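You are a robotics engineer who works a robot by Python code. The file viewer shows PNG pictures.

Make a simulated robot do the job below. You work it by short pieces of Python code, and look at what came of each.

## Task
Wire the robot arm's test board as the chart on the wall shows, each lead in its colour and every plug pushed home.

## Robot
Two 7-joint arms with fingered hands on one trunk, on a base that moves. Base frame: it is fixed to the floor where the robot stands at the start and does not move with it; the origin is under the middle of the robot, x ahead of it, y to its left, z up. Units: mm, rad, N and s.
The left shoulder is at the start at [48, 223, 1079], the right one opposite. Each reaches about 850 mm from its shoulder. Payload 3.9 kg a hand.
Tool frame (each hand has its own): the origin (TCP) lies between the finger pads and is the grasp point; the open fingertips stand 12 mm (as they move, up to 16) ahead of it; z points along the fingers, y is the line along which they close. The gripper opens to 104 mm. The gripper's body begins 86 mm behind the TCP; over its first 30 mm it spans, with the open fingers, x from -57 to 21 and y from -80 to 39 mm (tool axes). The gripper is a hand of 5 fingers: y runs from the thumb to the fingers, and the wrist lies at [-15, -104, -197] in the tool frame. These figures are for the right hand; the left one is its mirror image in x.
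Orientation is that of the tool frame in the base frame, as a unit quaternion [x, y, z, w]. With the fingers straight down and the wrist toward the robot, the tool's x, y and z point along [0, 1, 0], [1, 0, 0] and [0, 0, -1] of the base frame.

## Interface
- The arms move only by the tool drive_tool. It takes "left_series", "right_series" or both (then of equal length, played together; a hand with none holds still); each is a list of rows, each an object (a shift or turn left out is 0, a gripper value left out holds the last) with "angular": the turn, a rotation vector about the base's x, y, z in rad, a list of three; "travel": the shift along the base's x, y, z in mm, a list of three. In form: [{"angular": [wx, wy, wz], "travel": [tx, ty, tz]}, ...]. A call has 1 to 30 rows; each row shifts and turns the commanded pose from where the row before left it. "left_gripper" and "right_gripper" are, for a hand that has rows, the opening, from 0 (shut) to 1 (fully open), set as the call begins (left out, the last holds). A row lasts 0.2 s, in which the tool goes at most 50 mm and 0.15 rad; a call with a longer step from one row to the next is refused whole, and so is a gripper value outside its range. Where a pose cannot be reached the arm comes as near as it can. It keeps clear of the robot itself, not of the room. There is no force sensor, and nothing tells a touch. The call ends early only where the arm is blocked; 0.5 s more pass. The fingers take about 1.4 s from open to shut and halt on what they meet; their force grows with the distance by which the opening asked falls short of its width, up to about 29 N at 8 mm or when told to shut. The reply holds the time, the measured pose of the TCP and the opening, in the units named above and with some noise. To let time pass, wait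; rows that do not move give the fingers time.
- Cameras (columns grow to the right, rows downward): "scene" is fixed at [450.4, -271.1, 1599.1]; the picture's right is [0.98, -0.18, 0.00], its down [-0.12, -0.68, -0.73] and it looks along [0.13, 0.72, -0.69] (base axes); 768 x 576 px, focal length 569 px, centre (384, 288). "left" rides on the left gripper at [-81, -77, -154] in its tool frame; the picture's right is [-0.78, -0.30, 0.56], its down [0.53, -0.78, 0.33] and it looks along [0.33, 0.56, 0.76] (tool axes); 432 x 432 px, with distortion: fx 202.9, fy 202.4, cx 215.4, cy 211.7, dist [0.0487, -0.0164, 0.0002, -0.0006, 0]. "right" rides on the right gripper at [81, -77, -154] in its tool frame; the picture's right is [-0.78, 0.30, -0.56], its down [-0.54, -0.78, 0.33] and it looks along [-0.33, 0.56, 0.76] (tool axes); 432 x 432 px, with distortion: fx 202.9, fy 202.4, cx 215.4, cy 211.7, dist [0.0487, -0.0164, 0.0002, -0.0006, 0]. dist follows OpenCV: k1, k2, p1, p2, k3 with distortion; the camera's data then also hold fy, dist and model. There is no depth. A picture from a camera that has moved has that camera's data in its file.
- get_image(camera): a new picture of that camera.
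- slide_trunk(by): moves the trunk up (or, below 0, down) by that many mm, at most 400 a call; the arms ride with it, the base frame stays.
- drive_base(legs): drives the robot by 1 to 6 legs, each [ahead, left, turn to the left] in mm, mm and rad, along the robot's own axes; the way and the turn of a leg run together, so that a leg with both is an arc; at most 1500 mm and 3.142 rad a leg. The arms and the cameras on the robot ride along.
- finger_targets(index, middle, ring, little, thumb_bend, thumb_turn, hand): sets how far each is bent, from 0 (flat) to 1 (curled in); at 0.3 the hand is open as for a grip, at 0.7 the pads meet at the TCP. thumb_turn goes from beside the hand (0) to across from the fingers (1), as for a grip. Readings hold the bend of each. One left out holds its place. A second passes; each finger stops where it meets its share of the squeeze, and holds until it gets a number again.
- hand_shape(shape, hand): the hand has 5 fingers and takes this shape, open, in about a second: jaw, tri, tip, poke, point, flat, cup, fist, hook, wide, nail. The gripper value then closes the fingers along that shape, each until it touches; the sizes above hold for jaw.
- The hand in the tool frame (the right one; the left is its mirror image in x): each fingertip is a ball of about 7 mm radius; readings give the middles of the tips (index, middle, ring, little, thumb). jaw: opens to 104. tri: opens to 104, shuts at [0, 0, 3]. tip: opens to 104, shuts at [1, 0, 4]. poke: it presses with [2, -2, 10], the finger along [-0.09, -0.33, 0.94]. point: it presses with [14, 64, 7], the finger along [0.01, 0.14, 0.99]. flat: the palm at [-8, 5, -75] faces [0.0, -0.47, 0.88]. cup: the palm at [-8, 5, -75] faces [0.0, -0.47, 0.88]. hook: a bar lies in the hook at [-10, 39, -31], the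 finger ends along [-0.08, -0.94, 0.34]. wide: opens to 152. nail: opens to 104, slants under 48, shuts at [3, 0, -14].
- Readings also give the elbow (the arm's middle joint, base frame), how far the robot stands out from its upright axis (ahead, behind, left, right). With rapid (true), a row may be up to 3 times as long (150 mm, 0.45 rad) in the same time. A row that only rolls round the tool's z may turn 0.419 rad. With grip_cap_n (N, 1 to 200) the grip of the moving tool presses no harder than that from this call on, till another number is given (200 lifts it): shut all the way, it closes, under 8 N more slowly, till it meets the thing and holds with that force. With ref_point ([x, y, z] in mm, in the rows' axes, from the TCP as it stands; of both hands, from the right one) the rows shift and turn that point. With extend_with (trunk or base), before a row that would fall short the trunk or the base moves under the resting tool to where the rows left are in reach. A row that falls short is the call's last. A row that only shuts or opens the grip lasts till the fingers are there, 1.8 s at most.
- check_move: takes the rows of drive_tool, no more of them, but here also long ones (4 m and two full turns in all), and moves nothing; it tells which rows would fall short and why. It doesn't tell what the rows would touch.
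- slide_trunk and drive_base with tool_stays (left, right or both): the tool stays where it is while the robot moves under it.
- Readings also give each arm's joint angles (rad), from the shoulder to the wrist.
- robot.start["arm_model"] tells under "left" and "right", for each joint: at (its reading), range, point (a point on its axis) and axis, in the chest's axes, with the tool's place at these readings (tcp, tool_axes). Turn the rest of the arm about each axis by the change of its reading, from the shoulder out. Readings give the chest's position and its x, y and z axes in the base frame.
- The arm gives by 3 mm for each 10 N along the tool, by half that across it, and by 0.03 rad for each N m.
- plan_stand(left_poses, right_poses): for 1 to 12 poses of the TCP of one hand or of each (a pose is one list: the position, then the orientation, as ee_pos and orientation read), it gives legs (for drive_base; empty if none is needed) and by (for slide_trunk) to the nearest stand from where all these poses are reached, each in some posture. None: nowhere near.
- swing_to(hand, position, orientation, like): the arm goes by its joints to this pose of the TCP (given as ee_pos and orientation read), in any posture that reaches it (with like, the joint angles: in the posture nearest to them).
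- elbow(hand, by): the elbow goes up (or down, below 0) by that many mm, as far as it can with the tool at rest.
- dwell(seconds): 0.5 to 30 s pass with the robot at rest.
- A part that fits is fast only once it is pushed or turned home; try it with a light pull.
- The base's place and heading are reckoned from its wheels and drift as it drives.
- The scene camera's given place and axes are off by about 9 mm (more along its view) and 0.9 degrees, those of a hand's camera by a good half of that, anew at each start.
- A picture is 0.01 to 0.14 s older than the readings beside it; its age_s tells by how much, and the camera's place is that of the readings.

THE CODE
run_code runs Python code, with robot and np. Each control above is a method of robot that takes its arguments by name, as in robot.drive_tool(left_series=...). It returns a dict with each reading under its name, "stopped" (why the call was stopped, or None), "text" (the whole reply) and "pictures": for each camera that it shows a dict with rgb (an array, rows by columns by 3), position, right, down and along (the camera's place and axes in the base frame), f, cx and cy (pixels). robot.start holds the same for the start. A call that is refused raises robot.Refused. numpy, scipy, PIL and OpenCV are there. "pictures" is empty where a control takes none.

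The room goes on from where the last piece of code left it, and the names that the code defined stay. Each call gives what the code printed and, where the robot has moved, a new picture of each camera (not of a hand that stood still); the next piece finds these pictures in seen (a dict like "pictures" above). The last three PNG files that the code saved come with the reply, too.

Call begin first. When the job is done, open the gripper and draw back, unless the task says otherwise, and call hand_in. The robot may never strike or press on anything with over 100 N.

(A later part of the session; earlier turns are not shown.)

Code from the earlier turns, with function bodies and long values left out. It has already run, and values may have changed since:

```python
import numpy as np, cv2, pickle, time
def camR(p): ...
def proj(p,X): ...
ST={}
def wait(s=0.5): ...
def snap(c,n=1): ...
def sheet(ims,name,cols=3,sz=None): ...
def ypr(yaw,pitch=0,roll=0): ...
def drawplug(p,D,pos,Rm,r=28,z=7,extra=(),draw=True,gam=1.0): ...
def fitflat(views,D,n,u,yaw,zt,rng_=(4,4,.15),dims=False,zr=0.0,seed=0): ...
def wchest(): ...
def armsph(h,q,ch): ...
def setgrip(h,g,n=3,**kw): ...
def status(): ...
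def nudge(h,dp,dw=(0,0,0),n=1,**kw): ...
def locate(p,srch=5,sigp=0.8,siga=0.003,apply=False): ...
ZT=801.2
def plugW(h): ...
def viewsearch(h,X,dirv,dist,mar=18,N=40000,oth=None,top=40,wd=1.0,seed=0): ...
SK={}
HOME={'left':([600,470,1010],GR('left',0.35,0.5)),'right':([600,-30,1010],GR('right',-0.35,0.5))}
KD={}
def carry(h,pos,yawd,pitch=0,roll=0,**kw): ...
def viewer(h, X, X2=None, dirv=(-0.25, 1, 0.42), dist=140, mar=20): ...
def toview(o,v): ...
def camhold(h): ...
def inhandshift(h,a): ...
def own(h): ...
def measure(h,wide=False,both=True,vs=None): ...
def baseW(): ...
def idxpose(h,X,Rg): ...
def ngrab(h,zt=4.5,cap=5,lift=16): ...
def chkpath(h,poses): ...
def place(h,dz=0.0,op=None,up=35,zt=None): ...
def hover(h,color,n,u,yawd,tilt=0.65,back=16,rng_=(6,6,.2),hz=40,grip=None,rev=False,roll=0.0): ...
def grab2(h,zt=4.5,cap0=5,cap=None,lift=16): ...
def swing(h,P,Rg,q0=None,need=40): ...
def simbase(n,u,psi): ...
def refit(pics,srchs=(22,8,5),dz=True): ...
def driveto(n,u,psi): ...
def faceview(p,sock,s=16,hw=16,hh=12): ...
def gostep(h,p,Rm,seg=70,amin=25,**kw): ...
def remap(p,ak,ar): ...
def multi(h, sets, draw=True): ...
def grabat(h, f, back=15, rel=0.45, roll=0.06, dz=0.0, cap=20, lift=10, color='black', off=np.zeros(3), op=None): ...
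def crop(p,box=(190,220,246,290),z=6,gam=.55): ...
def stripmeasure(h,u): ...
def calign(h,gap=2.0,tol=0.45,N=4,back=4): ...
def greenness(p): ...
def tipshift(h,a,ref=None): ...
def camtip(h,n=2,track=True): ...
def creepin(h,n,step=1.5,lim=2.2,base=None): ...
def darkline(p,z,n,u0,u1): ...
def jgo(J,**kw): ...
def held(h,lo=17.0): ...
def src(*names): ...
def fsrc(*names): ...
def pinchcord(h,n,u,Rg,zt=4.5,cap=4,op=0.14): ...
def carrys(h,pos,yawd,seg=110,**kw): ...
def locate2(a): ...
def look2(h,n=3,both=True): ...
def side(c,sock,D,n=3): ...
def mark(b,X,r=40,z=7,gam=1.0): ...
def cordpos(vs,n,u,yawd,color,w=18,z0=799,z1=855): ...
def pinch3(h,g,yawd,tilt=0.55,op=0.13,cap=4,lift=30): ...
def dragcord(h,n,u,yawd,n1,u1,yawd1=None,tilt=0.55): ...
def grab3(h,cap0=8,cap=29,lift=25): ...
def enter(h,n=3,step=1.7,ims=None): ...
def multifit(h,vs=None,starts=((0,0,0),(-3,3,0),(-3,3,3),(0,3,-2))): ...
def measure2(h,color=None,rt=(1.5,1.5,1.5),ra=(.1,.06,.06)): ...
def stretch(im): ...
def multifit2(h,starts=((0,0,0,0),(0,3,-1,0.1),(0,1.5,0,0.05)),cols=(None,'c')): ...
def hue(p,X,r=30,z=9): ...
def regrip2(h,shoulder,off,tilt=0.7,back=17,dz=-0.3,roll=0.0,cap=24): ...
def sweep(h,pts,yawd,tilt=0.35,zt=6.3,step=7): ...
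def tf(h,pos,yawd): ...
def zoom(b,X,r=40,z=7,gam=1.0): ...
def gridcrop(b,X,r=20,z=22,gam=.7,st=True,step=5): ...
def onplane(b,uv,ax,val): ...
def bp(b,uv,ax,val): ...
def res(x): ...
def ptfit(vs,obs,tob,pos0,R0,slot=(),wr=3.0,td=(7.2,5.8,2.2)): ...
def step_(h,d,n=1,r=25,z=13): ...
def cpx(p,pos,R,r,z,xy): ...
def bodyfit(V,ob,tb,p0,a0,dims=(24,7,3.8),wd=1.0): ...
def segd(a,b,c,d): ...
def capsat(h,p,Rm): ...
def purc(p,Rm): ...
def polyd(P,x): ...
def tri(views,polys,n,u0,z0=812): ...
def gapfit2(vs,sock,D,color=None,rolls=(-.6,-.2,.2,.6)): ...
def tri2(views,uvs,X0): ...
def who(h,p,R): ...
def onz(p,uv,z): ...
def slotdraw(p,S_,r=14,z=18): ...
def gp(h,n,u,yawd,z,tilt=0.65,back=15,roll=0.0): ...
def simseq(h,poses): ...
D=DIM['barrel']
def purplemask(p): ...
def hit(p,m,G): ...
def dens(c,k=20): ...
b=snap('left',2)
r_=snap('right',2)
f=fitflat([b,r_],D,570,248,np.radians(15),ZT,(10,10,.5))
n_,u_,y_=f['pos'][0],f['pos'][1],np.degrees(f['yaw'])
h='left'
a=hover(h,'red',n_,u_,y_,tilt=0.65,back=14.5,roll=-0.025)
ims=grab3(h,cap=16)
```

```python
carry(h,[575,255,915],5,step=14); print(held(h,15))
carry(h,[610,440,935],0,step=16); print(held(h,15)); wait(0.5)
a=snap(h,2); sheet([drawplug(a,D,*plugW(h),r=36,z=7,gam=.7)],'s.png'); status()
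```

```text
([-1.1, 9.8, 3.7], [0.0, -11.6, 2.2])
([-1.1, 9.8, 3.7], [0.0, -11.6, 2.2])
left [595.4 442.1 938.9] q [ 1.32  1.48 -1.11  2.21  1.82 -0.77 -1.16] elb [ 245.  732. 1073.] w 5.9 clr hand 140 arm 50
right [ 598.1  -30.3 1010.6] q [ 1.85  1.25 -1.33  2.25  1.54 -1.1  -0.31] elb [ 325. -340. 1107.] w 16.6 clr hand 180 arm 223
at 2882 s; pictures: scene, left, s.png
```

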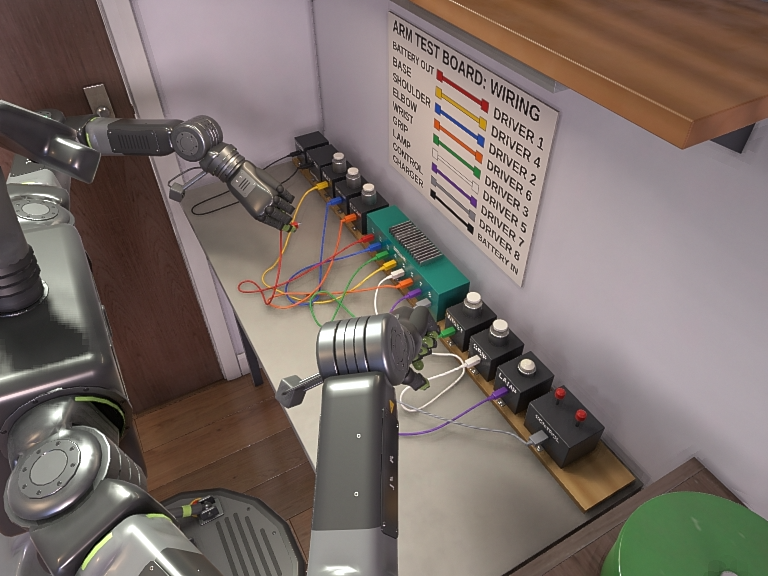

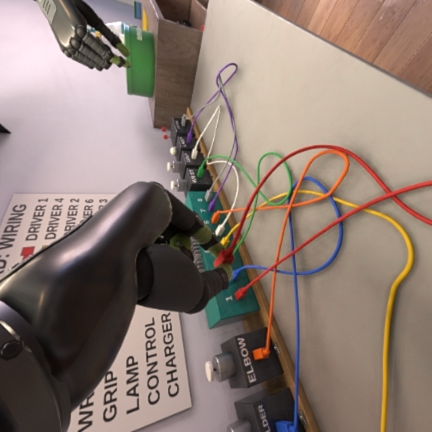

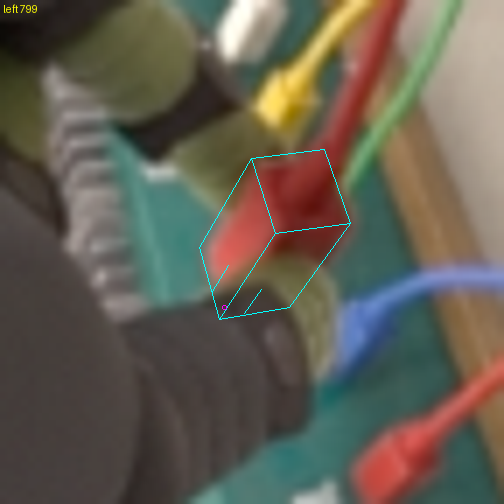

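```python
KD[h]['sock']='batout'; S=SK['batout']; X=np.array([738,478,880.])
carry(h,X-[25,0,-15],0,step=16); print(held(h,15))
gostep('right',np.array([620,20,1015.]),HOME['right'][1])
v=viewer(h,X,dirv=(-0.3,1,0.5)); toview('right',v)
carry(h,X,0,step=10); ims=measure(h,wide=True); sheet(ims,'s.png'); status()
```

```text
([-1.1, 9.8, 3.7], [0.0, -11.6, 2.2])
right clear [159]
{'p': array([ 836.059,  465.129, 1019.516]), 'dir': array([-0.22, -0.89,  0.39]), 'dist': 150, 'ytr': array([0.4 , 1.45, 0.22]), 'uv': (53, 46), 'cost': np.float64(1.4)}
left loc (14, 1.0, 0.05); right loc (15, 2.93, 0.08); tip [745.  475.3 878.3] ypr [ 0.2 -0.9 -4.1] score 0.571 moved [-3.1 -2.  -2.1] tilt 0.66 pinch in plug [-14.5   0.    2.8]
left [720.7 476.3 884.9] q [ 1.32  1.19 -1.18  1.72  1.9  -0.81 -1.48] elb [ 332.  707. 1035.] w 5.9 clr hand 54 arm 74
right [ 835.   464.1 1020.8] q [ 1.56 -0.17 -1.46  0.86  0.34  0.04 -0.28] elb [ 523.   38. 1036.] w 16.6 clr hand 45 arm 144
at 2892 s; pictures: scene, right, left, s.png
```

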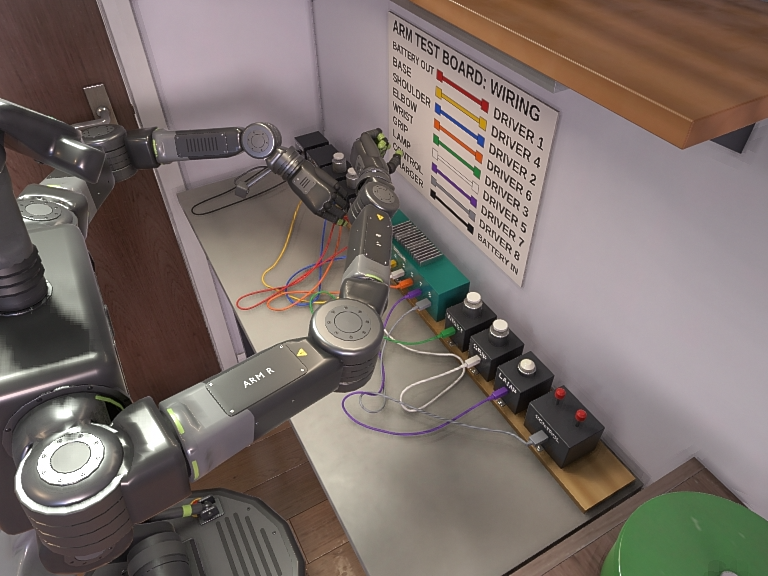

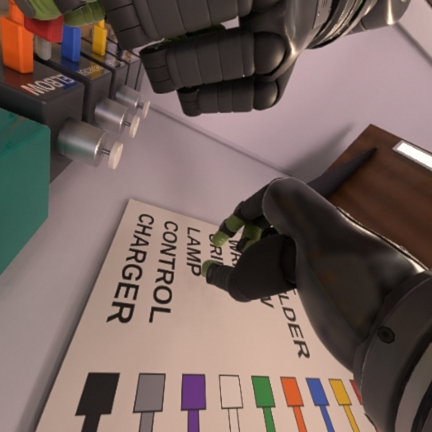

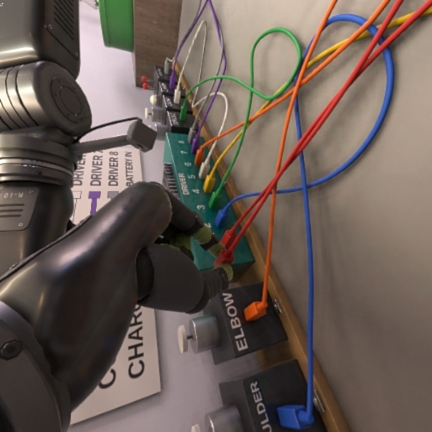

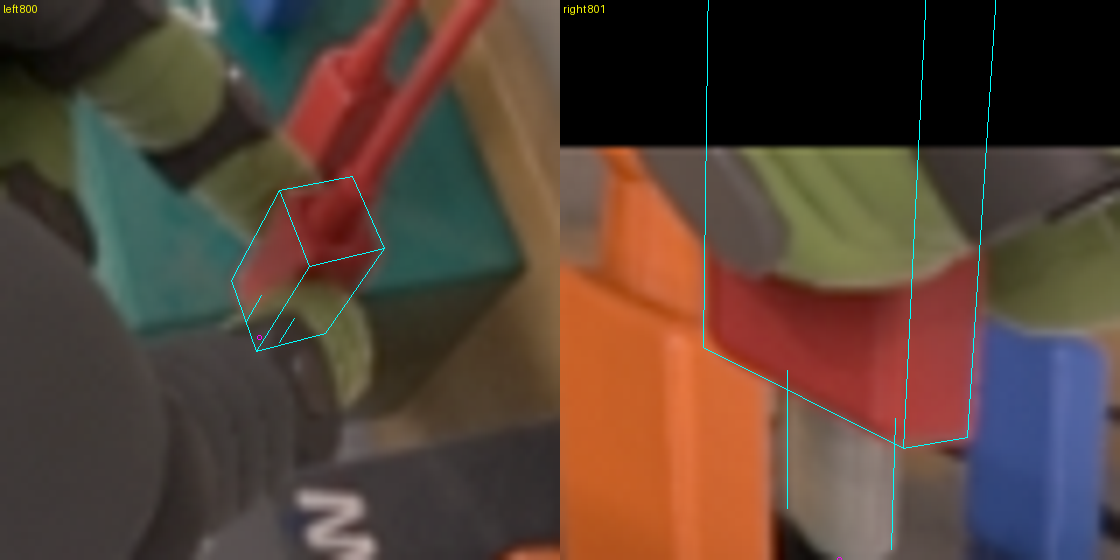

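```python
carry(h,X+[11,4,8],0,step=8); ims=measure(h,wide=False); ims2=measure2(h,'red'); sheet(ims+ims2[:2],'s.png'); print(held(h,15)); fsrc('camtip'); fsrc('inhandshift'); fsrc('tipshift'); fsrc('inspect'); fsrc('look2'); fsrc('locate2')
```

```text
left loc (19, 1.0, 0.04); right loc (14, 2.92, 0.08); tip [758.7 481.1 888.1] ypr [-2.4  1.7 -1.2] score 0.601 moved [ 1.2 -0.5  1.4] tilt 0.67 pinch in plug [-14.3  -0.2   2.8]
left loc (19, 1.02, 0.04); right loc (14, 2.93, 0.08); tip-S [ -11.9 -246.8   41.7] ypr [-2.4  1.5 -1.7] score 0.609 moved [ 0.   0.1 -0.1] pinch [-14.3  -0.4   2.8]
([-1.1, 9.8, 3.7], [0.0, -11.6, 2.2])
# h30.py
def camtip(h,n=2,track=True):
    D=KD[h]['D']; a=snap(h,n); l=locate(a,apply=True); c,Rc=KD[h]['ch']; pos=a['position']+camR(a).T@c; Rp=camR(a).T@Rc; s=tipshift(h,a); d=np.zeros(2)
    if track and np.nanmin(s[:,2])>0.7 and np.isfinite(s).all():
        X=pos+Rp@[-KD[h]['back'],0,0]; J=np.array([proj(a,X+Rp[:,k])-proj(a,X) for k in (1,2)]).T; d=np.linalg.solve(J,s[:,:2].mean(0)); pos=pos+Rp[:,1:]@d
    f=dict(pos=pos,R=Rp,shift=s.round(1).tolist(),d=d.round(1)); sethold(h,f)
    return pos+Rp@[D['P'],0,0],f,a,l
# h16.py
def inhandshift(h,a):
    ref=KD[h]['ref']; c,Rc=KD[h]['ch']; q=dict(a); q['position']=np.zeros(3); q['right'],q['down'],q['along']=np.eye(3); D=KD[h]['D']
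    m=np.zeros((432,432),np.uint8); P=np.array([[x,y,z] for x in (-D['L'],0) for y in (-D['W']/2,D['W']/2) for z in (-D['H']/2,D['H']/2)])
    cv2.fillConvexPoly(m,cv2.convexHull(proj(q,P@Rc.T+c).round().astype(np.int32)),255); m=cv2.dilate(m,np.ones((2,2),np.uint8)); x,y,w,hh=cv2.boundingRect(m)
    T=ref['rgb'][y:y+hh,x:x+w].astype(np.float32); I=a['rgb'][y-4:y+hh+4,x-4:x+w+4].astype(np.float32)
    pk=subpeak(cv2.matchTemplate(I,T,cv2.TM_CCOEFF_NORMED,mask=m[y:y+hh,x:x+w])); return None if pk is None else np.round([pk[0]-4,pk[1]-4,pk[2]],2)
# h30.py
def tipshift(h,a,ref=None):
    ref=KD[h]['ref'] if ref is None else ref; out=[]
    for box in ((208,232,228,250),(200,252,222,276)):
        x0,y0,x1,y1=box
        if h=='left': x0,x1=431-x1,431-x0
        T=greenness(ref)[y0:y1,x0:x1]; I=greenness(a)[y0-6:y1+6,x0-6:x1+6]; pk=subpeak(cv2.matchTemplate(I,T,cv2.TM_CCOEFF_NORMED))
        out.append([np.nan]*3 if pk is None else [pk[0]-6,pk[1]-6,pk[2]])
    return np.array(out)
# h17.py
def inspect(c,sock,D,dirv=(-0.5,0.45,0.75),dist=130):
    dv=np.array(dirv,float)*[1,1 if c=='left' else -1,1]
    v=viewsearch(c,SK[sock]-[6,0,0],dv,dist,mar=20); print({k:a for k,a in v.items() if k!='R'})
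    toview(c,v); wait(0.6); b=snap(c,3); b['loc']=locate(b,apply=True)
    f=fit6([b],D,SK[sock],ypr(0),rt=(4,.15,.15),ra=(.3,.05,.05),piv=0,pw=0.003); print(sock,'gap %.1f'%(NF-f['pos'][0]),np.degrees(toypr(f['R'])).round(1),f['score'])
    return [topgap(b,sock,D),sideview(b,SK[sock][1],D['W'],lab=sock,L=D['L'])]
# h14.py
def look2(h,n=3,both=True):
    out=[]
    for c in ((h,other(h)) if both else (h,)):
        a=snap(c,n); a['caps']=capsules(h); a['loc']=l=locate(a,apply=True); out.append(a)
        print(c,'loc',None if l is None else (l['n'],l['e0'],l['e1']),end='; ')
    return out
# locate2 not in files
at 2894 s; pictures: scene, left, s.png
```

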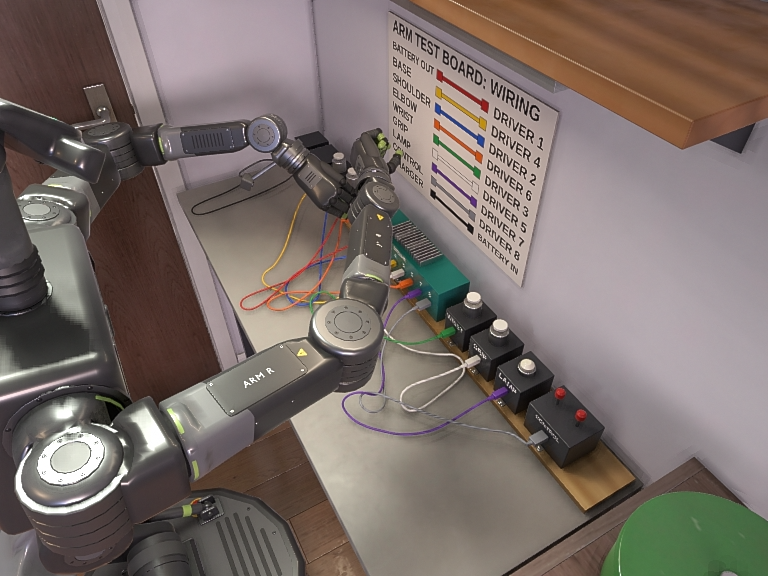

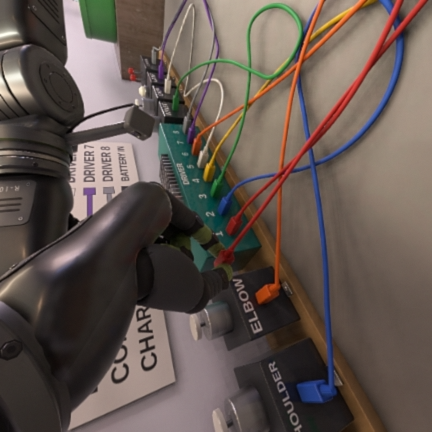

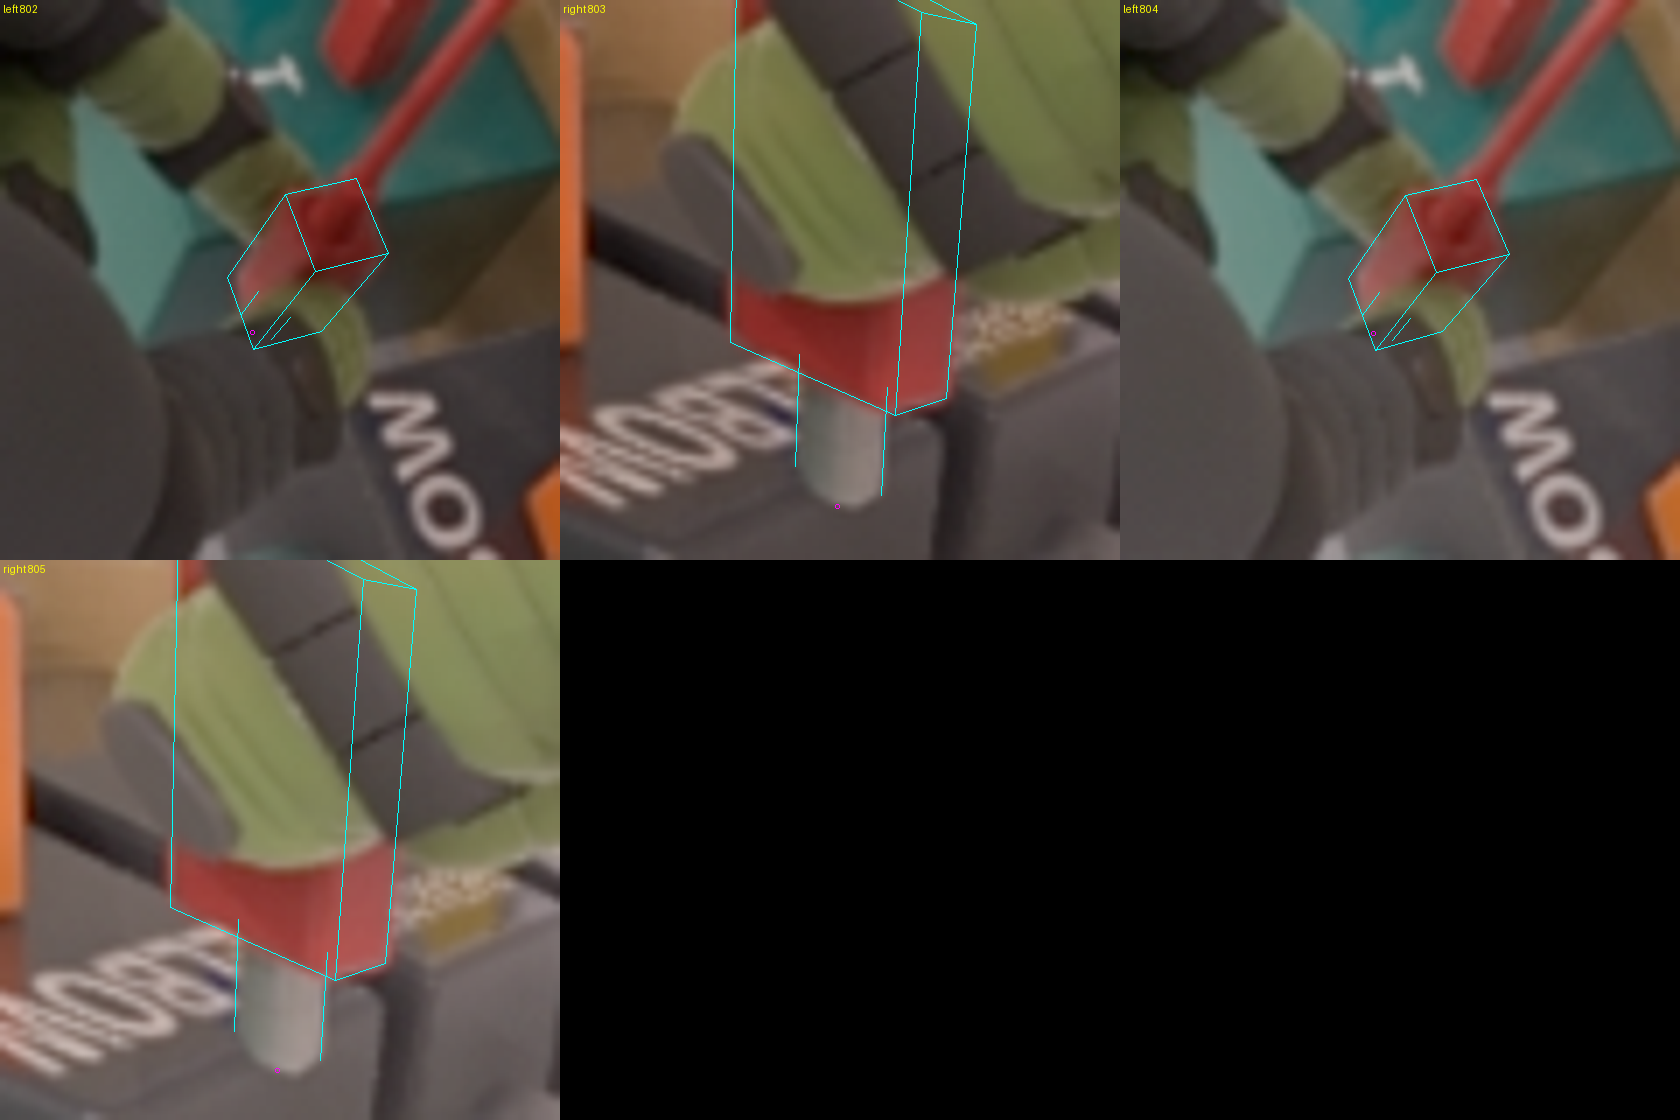

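```python
def chnow():
    a=KD[h]['vs'][0]; pos,Rp=plugW(h); return camR(a)@(pos-a['position']),camR(a)@Rp
CH=[chnow()]
for d in ([14,14,-2],[16,-4,10],[8,10,4]):
    carry(h,X+d,0,step=8); measure(h); ims=measure2(h,'red'); CH.append(chnow())
for c,Rc in CH: print((c+Rc@[10,0,0]).round(2),Rc[:,0].round(3))
sheet(ims[:2],'s.png')
```

```text
left loc (20, 1.06, 0.06); right loc (13, 3.02, 0.08); tip [762.6 492.6 878.3] ypr [ 2.3 -1.   3.1] score 0.541 moved [-0.2  1.7 -0.3] tilt 0.65 pinch in plug [-14.3  -0.1   2.8]
left loc (20, 1.0, 0.06); right loc (13, 2.93, 0.08); tip-S [  -8.1 -235.9   31.7] ypr [ 3.1 -0.4  4.5] score 0.544 moved [-0.1 -0.3 -0.4] pinch [-14.    0.4   2.1]
left loc (18, 1.06, 0.04); right loc (13, 3.02, 0.07); tip [764.1 473.4 889.7] ypr [-1.1 -0.7  2. ] score 0.58 moved [ 0.1 -1.7  0.1] tilt 0.65 pinch in plug [-14.1   0.4   2. ]
left loc (18, 1.07, 0.03); right loc (13, 2.92, 0.08); tip-S [  -6.5 -254.7   43.4] ypr [-1.3 -0.8  2.1] score 0.579 moved [-0.  -0.1 -0.1] pinch [-14.1   0.5   2. ]
left loc (19, 1.35, 0.05); right loc (14, 2.97, 0.08); tip [755.7 488.2 884.5] ypr [ 0.1  0.4 -2. ] score 0.586 moved [-0.3  0.2 -0.5] tilt 0.67 pinch in plug [-13.8   0.5   2.1]
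left loc (19, 1.35, 0.05); right loc (14, 2.94, 0.08); tip-S [ -14.9 -240.    38.2] ypr [ 0.2  0.3 -1.8] score 0.582 moved [ 0. -0. -0.] pinch [-13.8   0.5   2.1]
[  0.36  58.58 203.82] [-0.296  0.6    0.743]
[  1.39  58.92 203.73] [-0.266  0.643  0.718]
[  1.18  58.54 204.17] [-0.267  0.625  0.733]
[  1.47  58.37 203.99] [-0.264  0.63   0.73 ]
at 2900 s; pictures: scene, left, s.png
```

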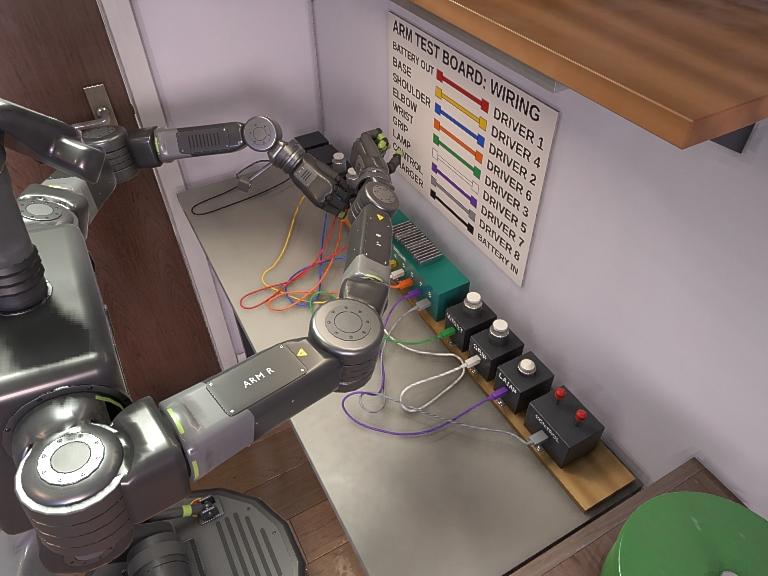

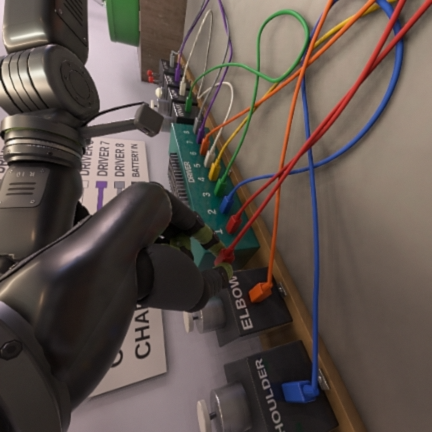

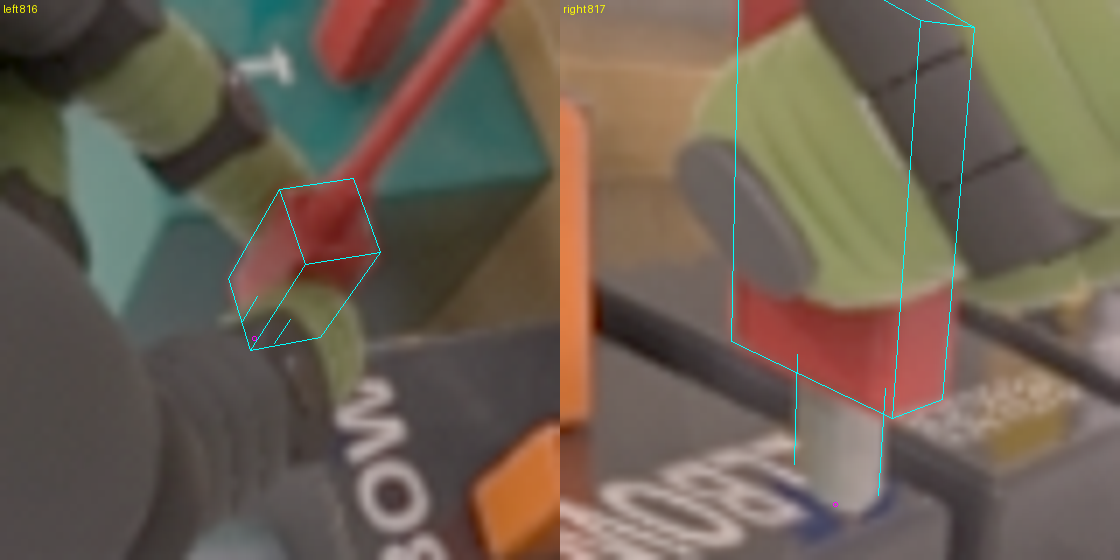

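```python
camhold(h)
carry(h,[705,520,915],0,step=14); print(held(h,15))
carry(h,[700,728,905],0,step=16); print(held(h,15))
carry(h,S-[42,0,-14],0,step=12); carry(h,S-[24,0,0],0,step=8); print(held(h,15))
ims=own(h); b=snap('right',3); locate2(b)
sheet(ims+[drawplug(b,D,*plugW(h),r=20,z=14,extra=[S],gam=.6)],'s.png'); status()
```

```text
([-2.1, 9.7, 5.1], [-0.2, -11.0, 3.1])
([-1.1, 9.1, 5.0], [-0.6, -11.6, 3.5])
([-1.1, 9.1, 5.0], [-0.6, -11.6, 3.5])
left loc (3, 2.77, 0.1); tip [757.1 727.3 845.5] ypr [-0.   0.2  0. ] moved [ 1.2 -0.1  1.6] in-hand px [-0.47  1.06  0.84]
left [730.7 728.6 850.4] q [ 1.31  1.15 -1.09  0.81  2.26 -1.31 -2.32] elb [ 345.  703. 1029.] w 5.2 clr hand 22 arm 64
right [ 833.8  464.2 1021.6] q [ 1.57 -0.16 -1.45  0.86  0.34  0.04 -0.28] elb [ 524.   34. 1038.] w 16.6 clr hand 44 arm 145
at 2907 s; pictures: scene, left, s.png
```

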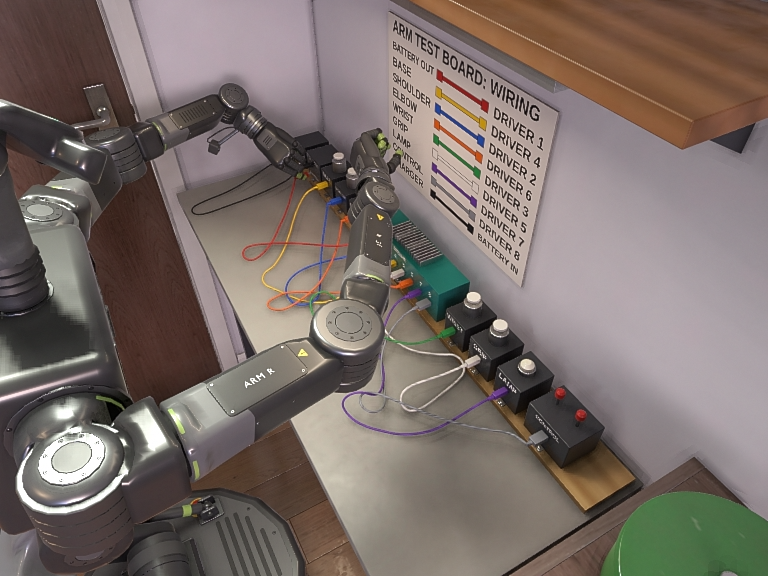

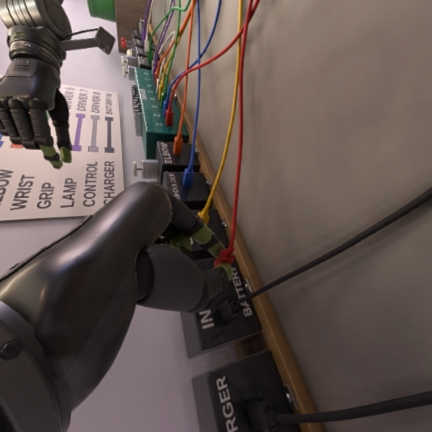

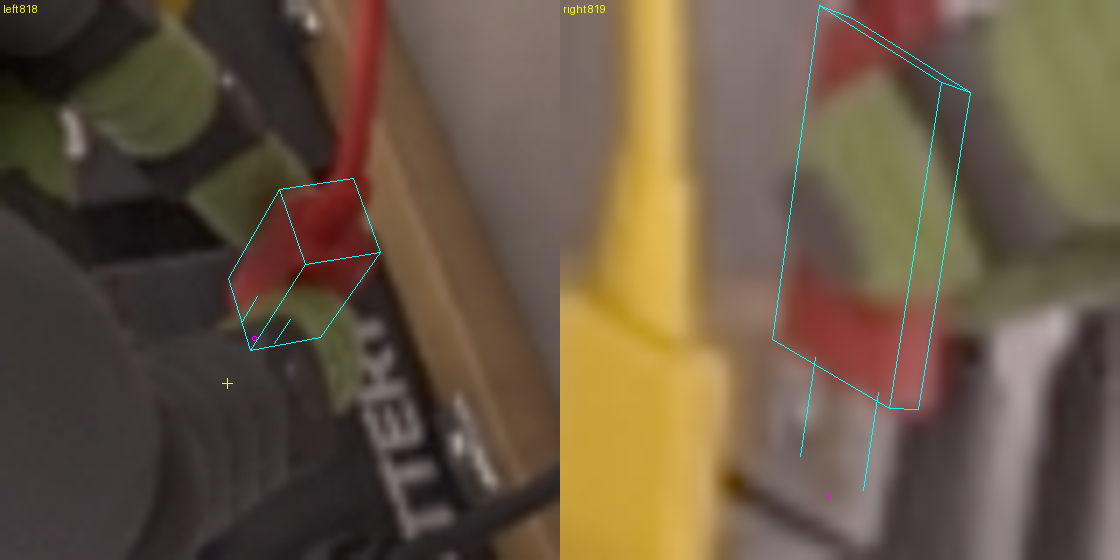

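```python
fsrc('viewsearch'); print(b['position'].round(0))
ch=wchest(); C,r,_,_=armsph('left',ST['left_joint angles'],ch)
for dist in (220,260,300,340):
    v=viewsearch('right',S-[6,0,0],np.array([-0.2,-1,0.4]),dist,mar=20,oth=(C,r))
    print(dist,None if v is None else {k:a for k,a in v.items() if k!='R'})
```

```text
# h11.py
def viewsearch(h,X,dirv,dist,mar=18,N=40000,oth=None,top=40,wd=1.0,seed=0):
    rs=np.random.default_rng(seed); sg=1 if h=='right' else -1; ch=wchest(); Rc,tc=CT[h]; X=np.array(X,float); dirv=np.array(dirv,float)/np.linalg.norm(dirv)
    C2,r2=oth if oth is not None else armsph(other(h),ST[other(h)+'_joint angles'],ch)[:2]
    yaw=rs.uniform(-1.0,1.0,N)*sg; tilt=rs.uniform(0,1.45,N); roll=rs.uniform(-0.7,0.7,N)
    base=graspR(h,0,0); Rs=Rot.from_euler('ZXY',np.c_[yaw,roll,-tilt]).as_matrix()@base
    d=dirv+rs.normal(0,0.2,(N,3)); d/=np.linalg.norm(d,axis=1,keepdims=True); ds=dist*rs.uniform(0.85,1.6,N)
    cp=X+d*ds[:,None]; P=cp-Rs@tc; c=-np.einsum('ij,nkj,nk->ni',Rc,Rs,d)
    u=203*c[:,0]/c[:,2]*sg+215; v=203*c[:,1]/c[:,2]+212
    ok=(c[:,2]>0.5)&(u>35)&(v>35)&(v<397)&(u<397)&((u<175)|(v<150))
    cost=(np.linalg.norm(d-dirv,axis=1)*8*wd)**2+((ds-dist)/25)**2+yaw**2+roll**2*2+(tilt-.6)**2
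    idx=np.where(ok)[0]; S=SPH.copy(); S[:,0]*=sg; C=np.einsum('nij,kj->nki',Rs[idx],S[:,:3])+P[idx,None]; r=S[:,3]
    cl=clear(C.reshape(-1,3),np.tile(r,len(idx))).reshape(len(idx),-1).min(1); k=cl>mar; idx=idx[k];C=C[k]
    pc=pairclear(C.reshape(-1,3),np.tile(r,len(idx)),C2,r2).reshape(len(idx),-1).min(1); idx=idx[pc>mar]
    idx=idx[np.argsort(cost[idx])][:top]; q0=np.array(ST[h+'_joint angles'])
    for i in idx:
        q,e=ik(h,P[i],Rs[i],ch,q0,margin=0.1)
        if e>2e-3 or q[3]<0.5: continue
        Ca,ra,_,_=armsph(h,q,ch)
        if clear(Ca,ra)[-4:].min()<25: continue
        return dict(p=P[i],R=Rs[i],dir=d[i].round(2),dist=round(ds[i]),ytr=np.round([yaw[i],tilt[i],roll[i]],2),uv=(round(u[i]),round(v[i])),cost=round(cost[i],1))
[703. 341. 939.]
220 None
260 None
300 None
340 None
at 2907 s; pictures: none, as the robot has not moved
```

```python
a,f=calign(h,gap=4.0); print(f['shift'],f['d'],inhandshift(h,a))
def farview(n=4):
    b=snap('right',n); l=locate(b,apply=True); return b
b=farview()
sheet([drawplug(a,D,f['pos'],f['R'],r=30,z=11,extra=[S],gam=.6),drawplug(b,D,f['pos'],f['R'],r=22,z=15,extra=[S],gam=.6),drawplug(b,D,SK['base'],ypr(0),r=22,z=15,extra=[S],gam=.6)],'s.png')
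sheet([gridcrop(b,S-[5,0,0],r=22,z=20)],'g.png'); print(proj(b,np.array([S,f['pos']+f['R']@[10,0,0]])).round(1))
```

```text
calign [([-9.6, -0.3, 0.1], 3), ([-3.9, -0.3, 1.2], 14), ([-1.8, -0.1, -0.4], 2), ([-0.8, 0.4, 0.3], 13)] [0.2 0.3 0.1]
[[-0.8, 0.5, 0.9], [-0.3, 0.9, 1.0]] [0.6 0.8] [-0.1   0.8   0.85]
[[112.7  50.4]
 [113.6  46.7]]
at 2914 s; pictures: scene, left, s.png, g.png
```

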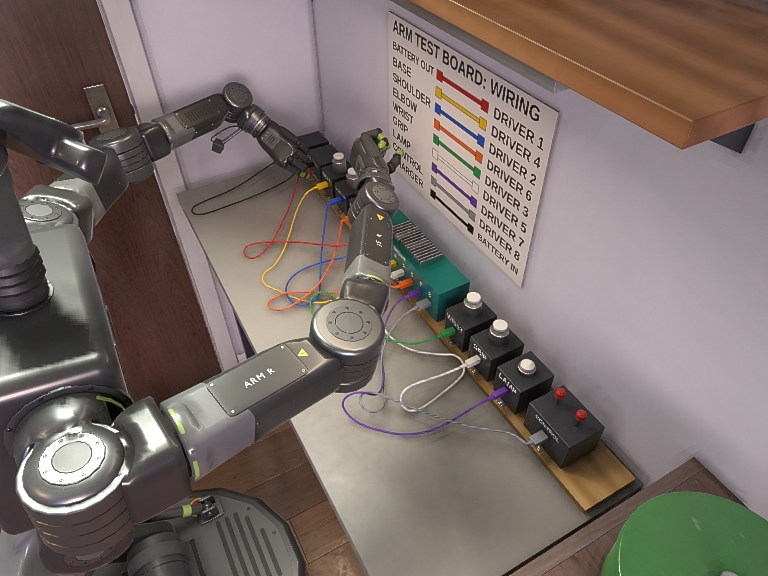

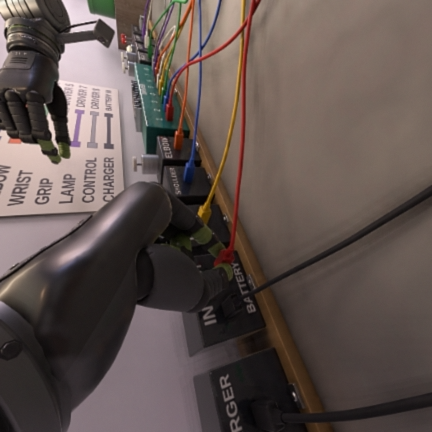

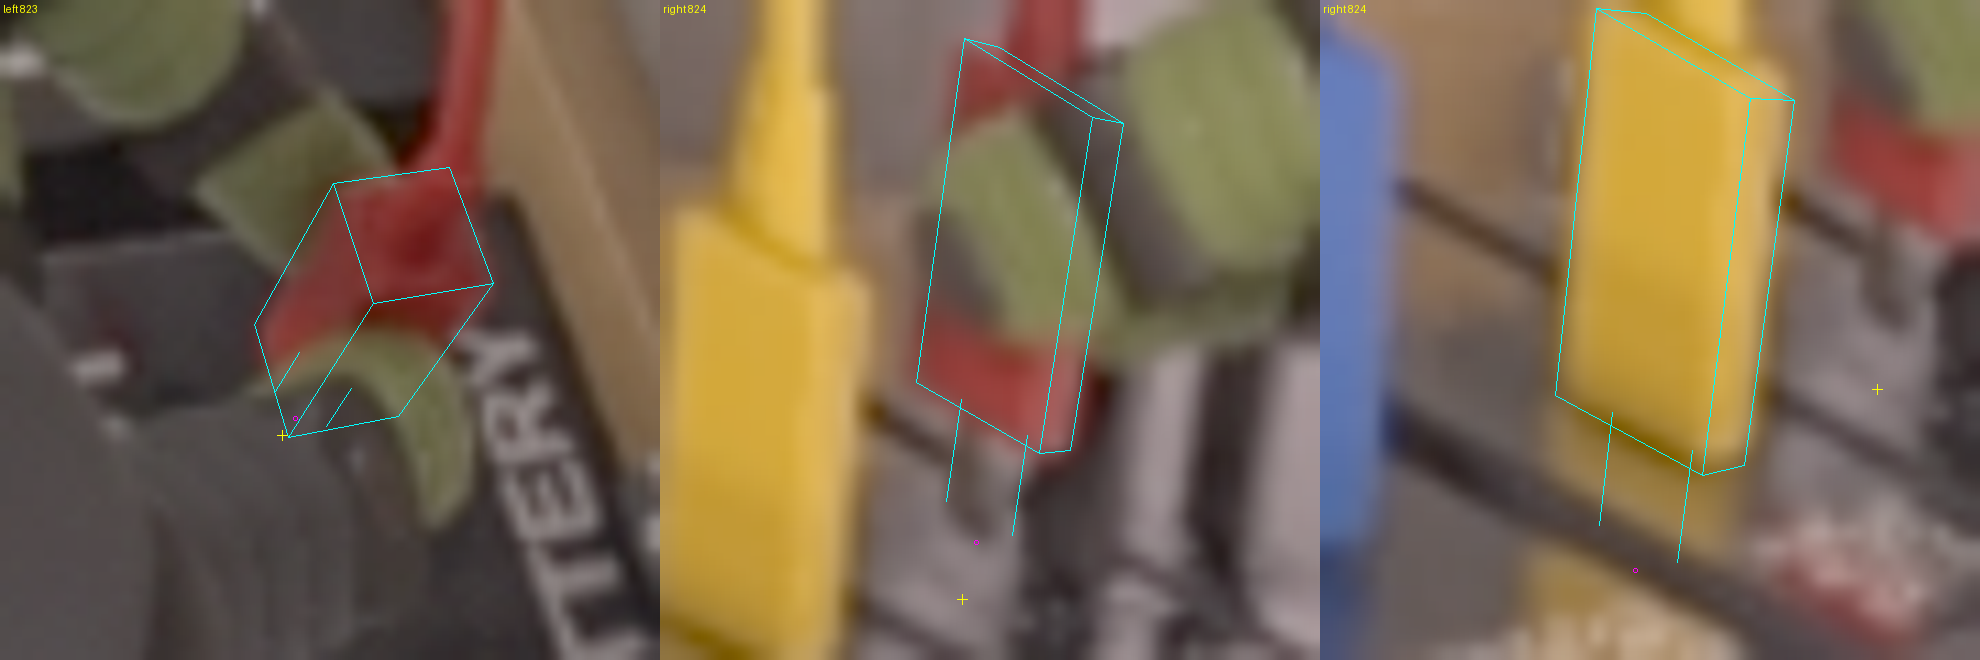

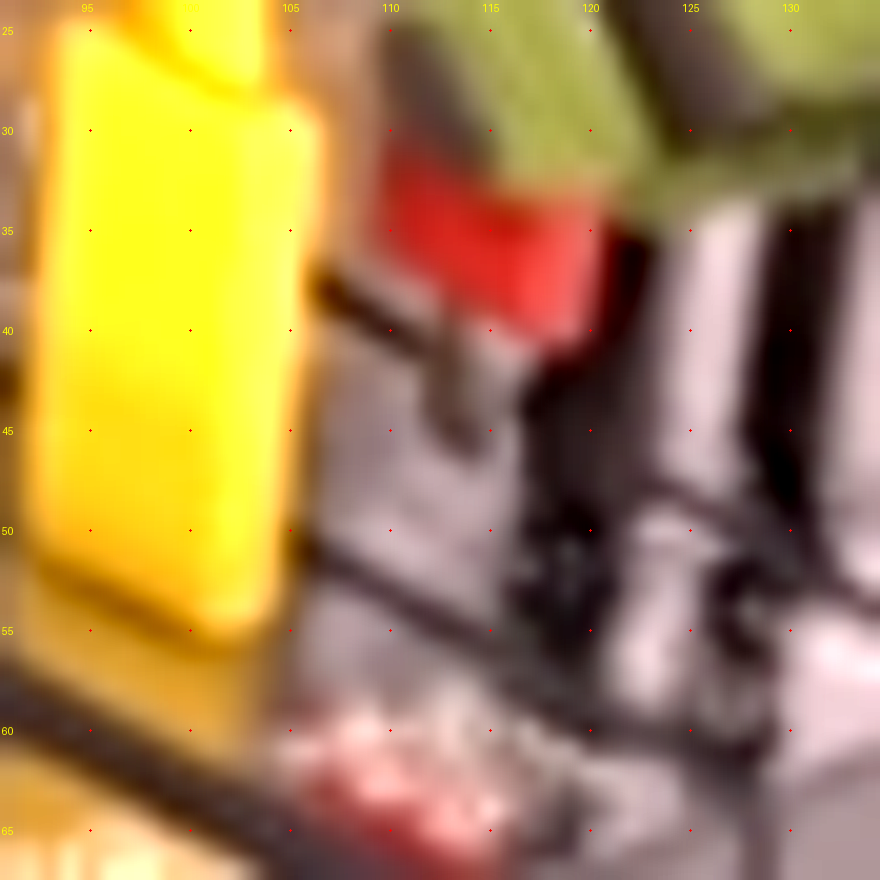

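```python
nudge(h,[1.5,-0.3,-0.2],n=2); wait(0.5); t,f,a0,l=camtip(h); print((t-S).round(1),l and l['n'],f['d'])
out=[]
for i in range(4):
    a0_,a,f=creepin(h,1,step=1.6,base=a0); b=farview(2); out.append(gridcrop(b,S-[5,0,0],r=20,z=12))
sheet(out,'s.png')
```

```text
[-2.3 -0.2 -0. ] 3 [0.6 0.8]
[-0.8 -0.8 -0.4] shift [[-0.1, 0.0], [-0.2, 0.2]] 5.0 [-1.1, 9.1, 5.0] [0.5, -12.9, 2.9]
[ 0.3 -0.7 -0.6] shift [[-0.2, -0.1], [-0.3, 0.0]] 4.5 [-1.1, 9.1, 5.0] [0.5, -12.9, 2.9]
[ 1.9 -0.5 -0. ] shift [[0.4, -0.4], [-0.5, -0.4]] 5.1 [-4.9, 8.4, 5.0] [0.1, -11.7, 1.8]
[ 3.1 -1.  -0.8] shift [[-0.0, -0.5], [-0.5, -1.3]] 5.9 [-0.6, 8.8, 4.7] [0.1, -11.7, 1.8]
at 2920 s; pictures: scene, left, s.png
```

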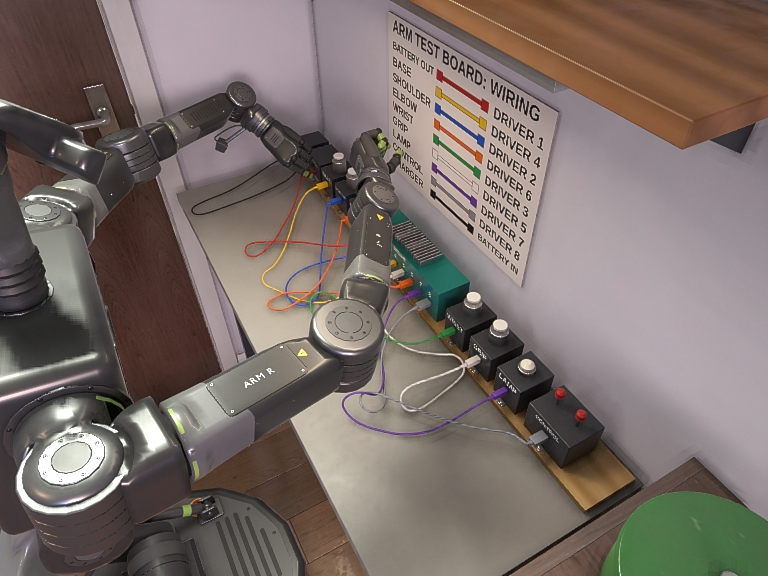

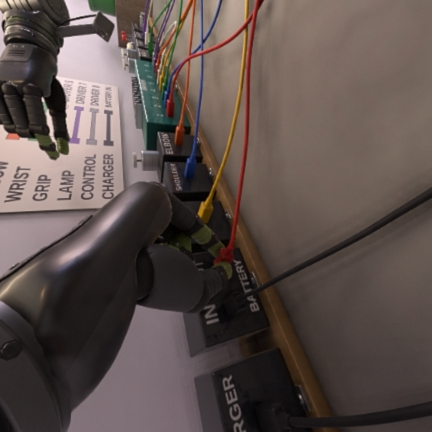

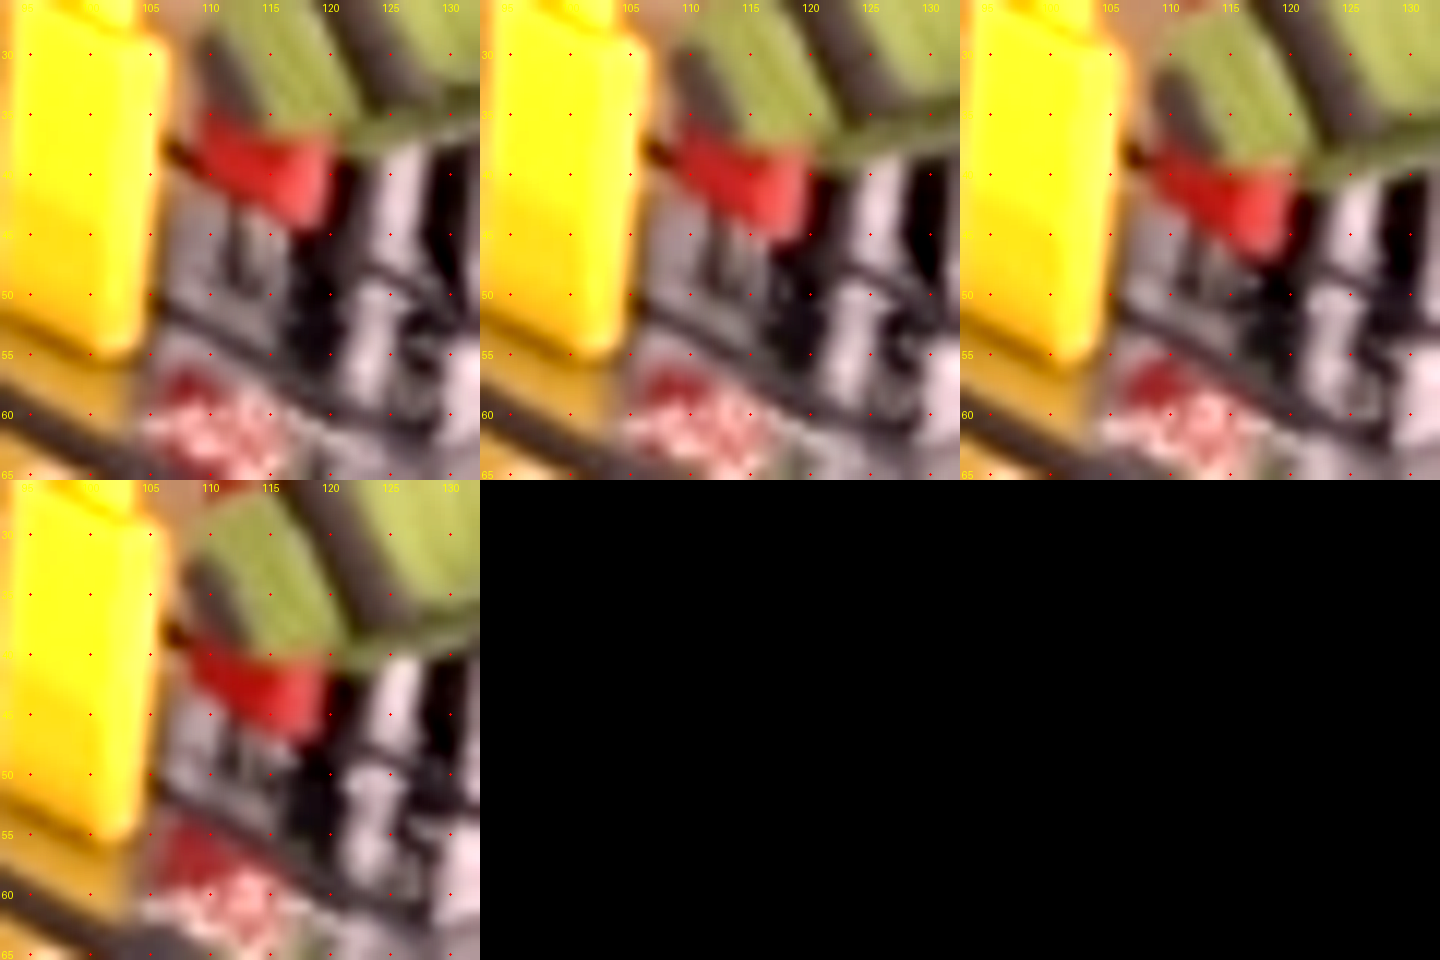

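```python
def fstep(d):
    nudge(h,d); wait(0.5); t,f,a,l=camtip(h,track=False); s=tipshift(h,a,a0); b=farview(2)
    print((t-S).round(1),l and l['n'],'shift',s[:,:2].round(1).tolist(),ST[h+'_width'],ST[h+'_fingertips'][0],ST[h+'_fingertips'][4])
    return gridcrop(b,S-[5,0,0],r=20,z=12)
out=[fstep([1.6,0.5,0])]
setgrip(h,0.0,2,grip_cap_n=23)
out+=[fstep([2,0.4,0]) for i in range(3)]
sheet(out,'s.png')
```

```text
[ 4.2 -0.7 -1. ] 11 shift [[0.1, 0.0], [-0.3, -0.9]] 4.6 [-1.5, 9.2, 4.6] [0.1, -11.7, 1.8]
[ 5.3 -0.1 -1.1] 15 shift [[0.1, -0.5], [-0.4, -2.3]] 4.4 [-1.5, 9.2, 4.6] [0.2, -10.3, 2.6]
[ 6.  -0.3 -0.9] 16 shift [[0.2, -0.4], [-0.3, -2.5]] 4.3 [-1.5, 9.2, 4.6] [-1.4, -10.5, 2.2]
[ 8.9 -0.1 -0.5] 17 shift [[0.1, -0.5], [-0.3, -2.8]] 4.3 [-1.5, 9.2, 4.6] [-1.4, -10.5, 2.2]
at 2925 s; pictures: scene, left, s.png
```

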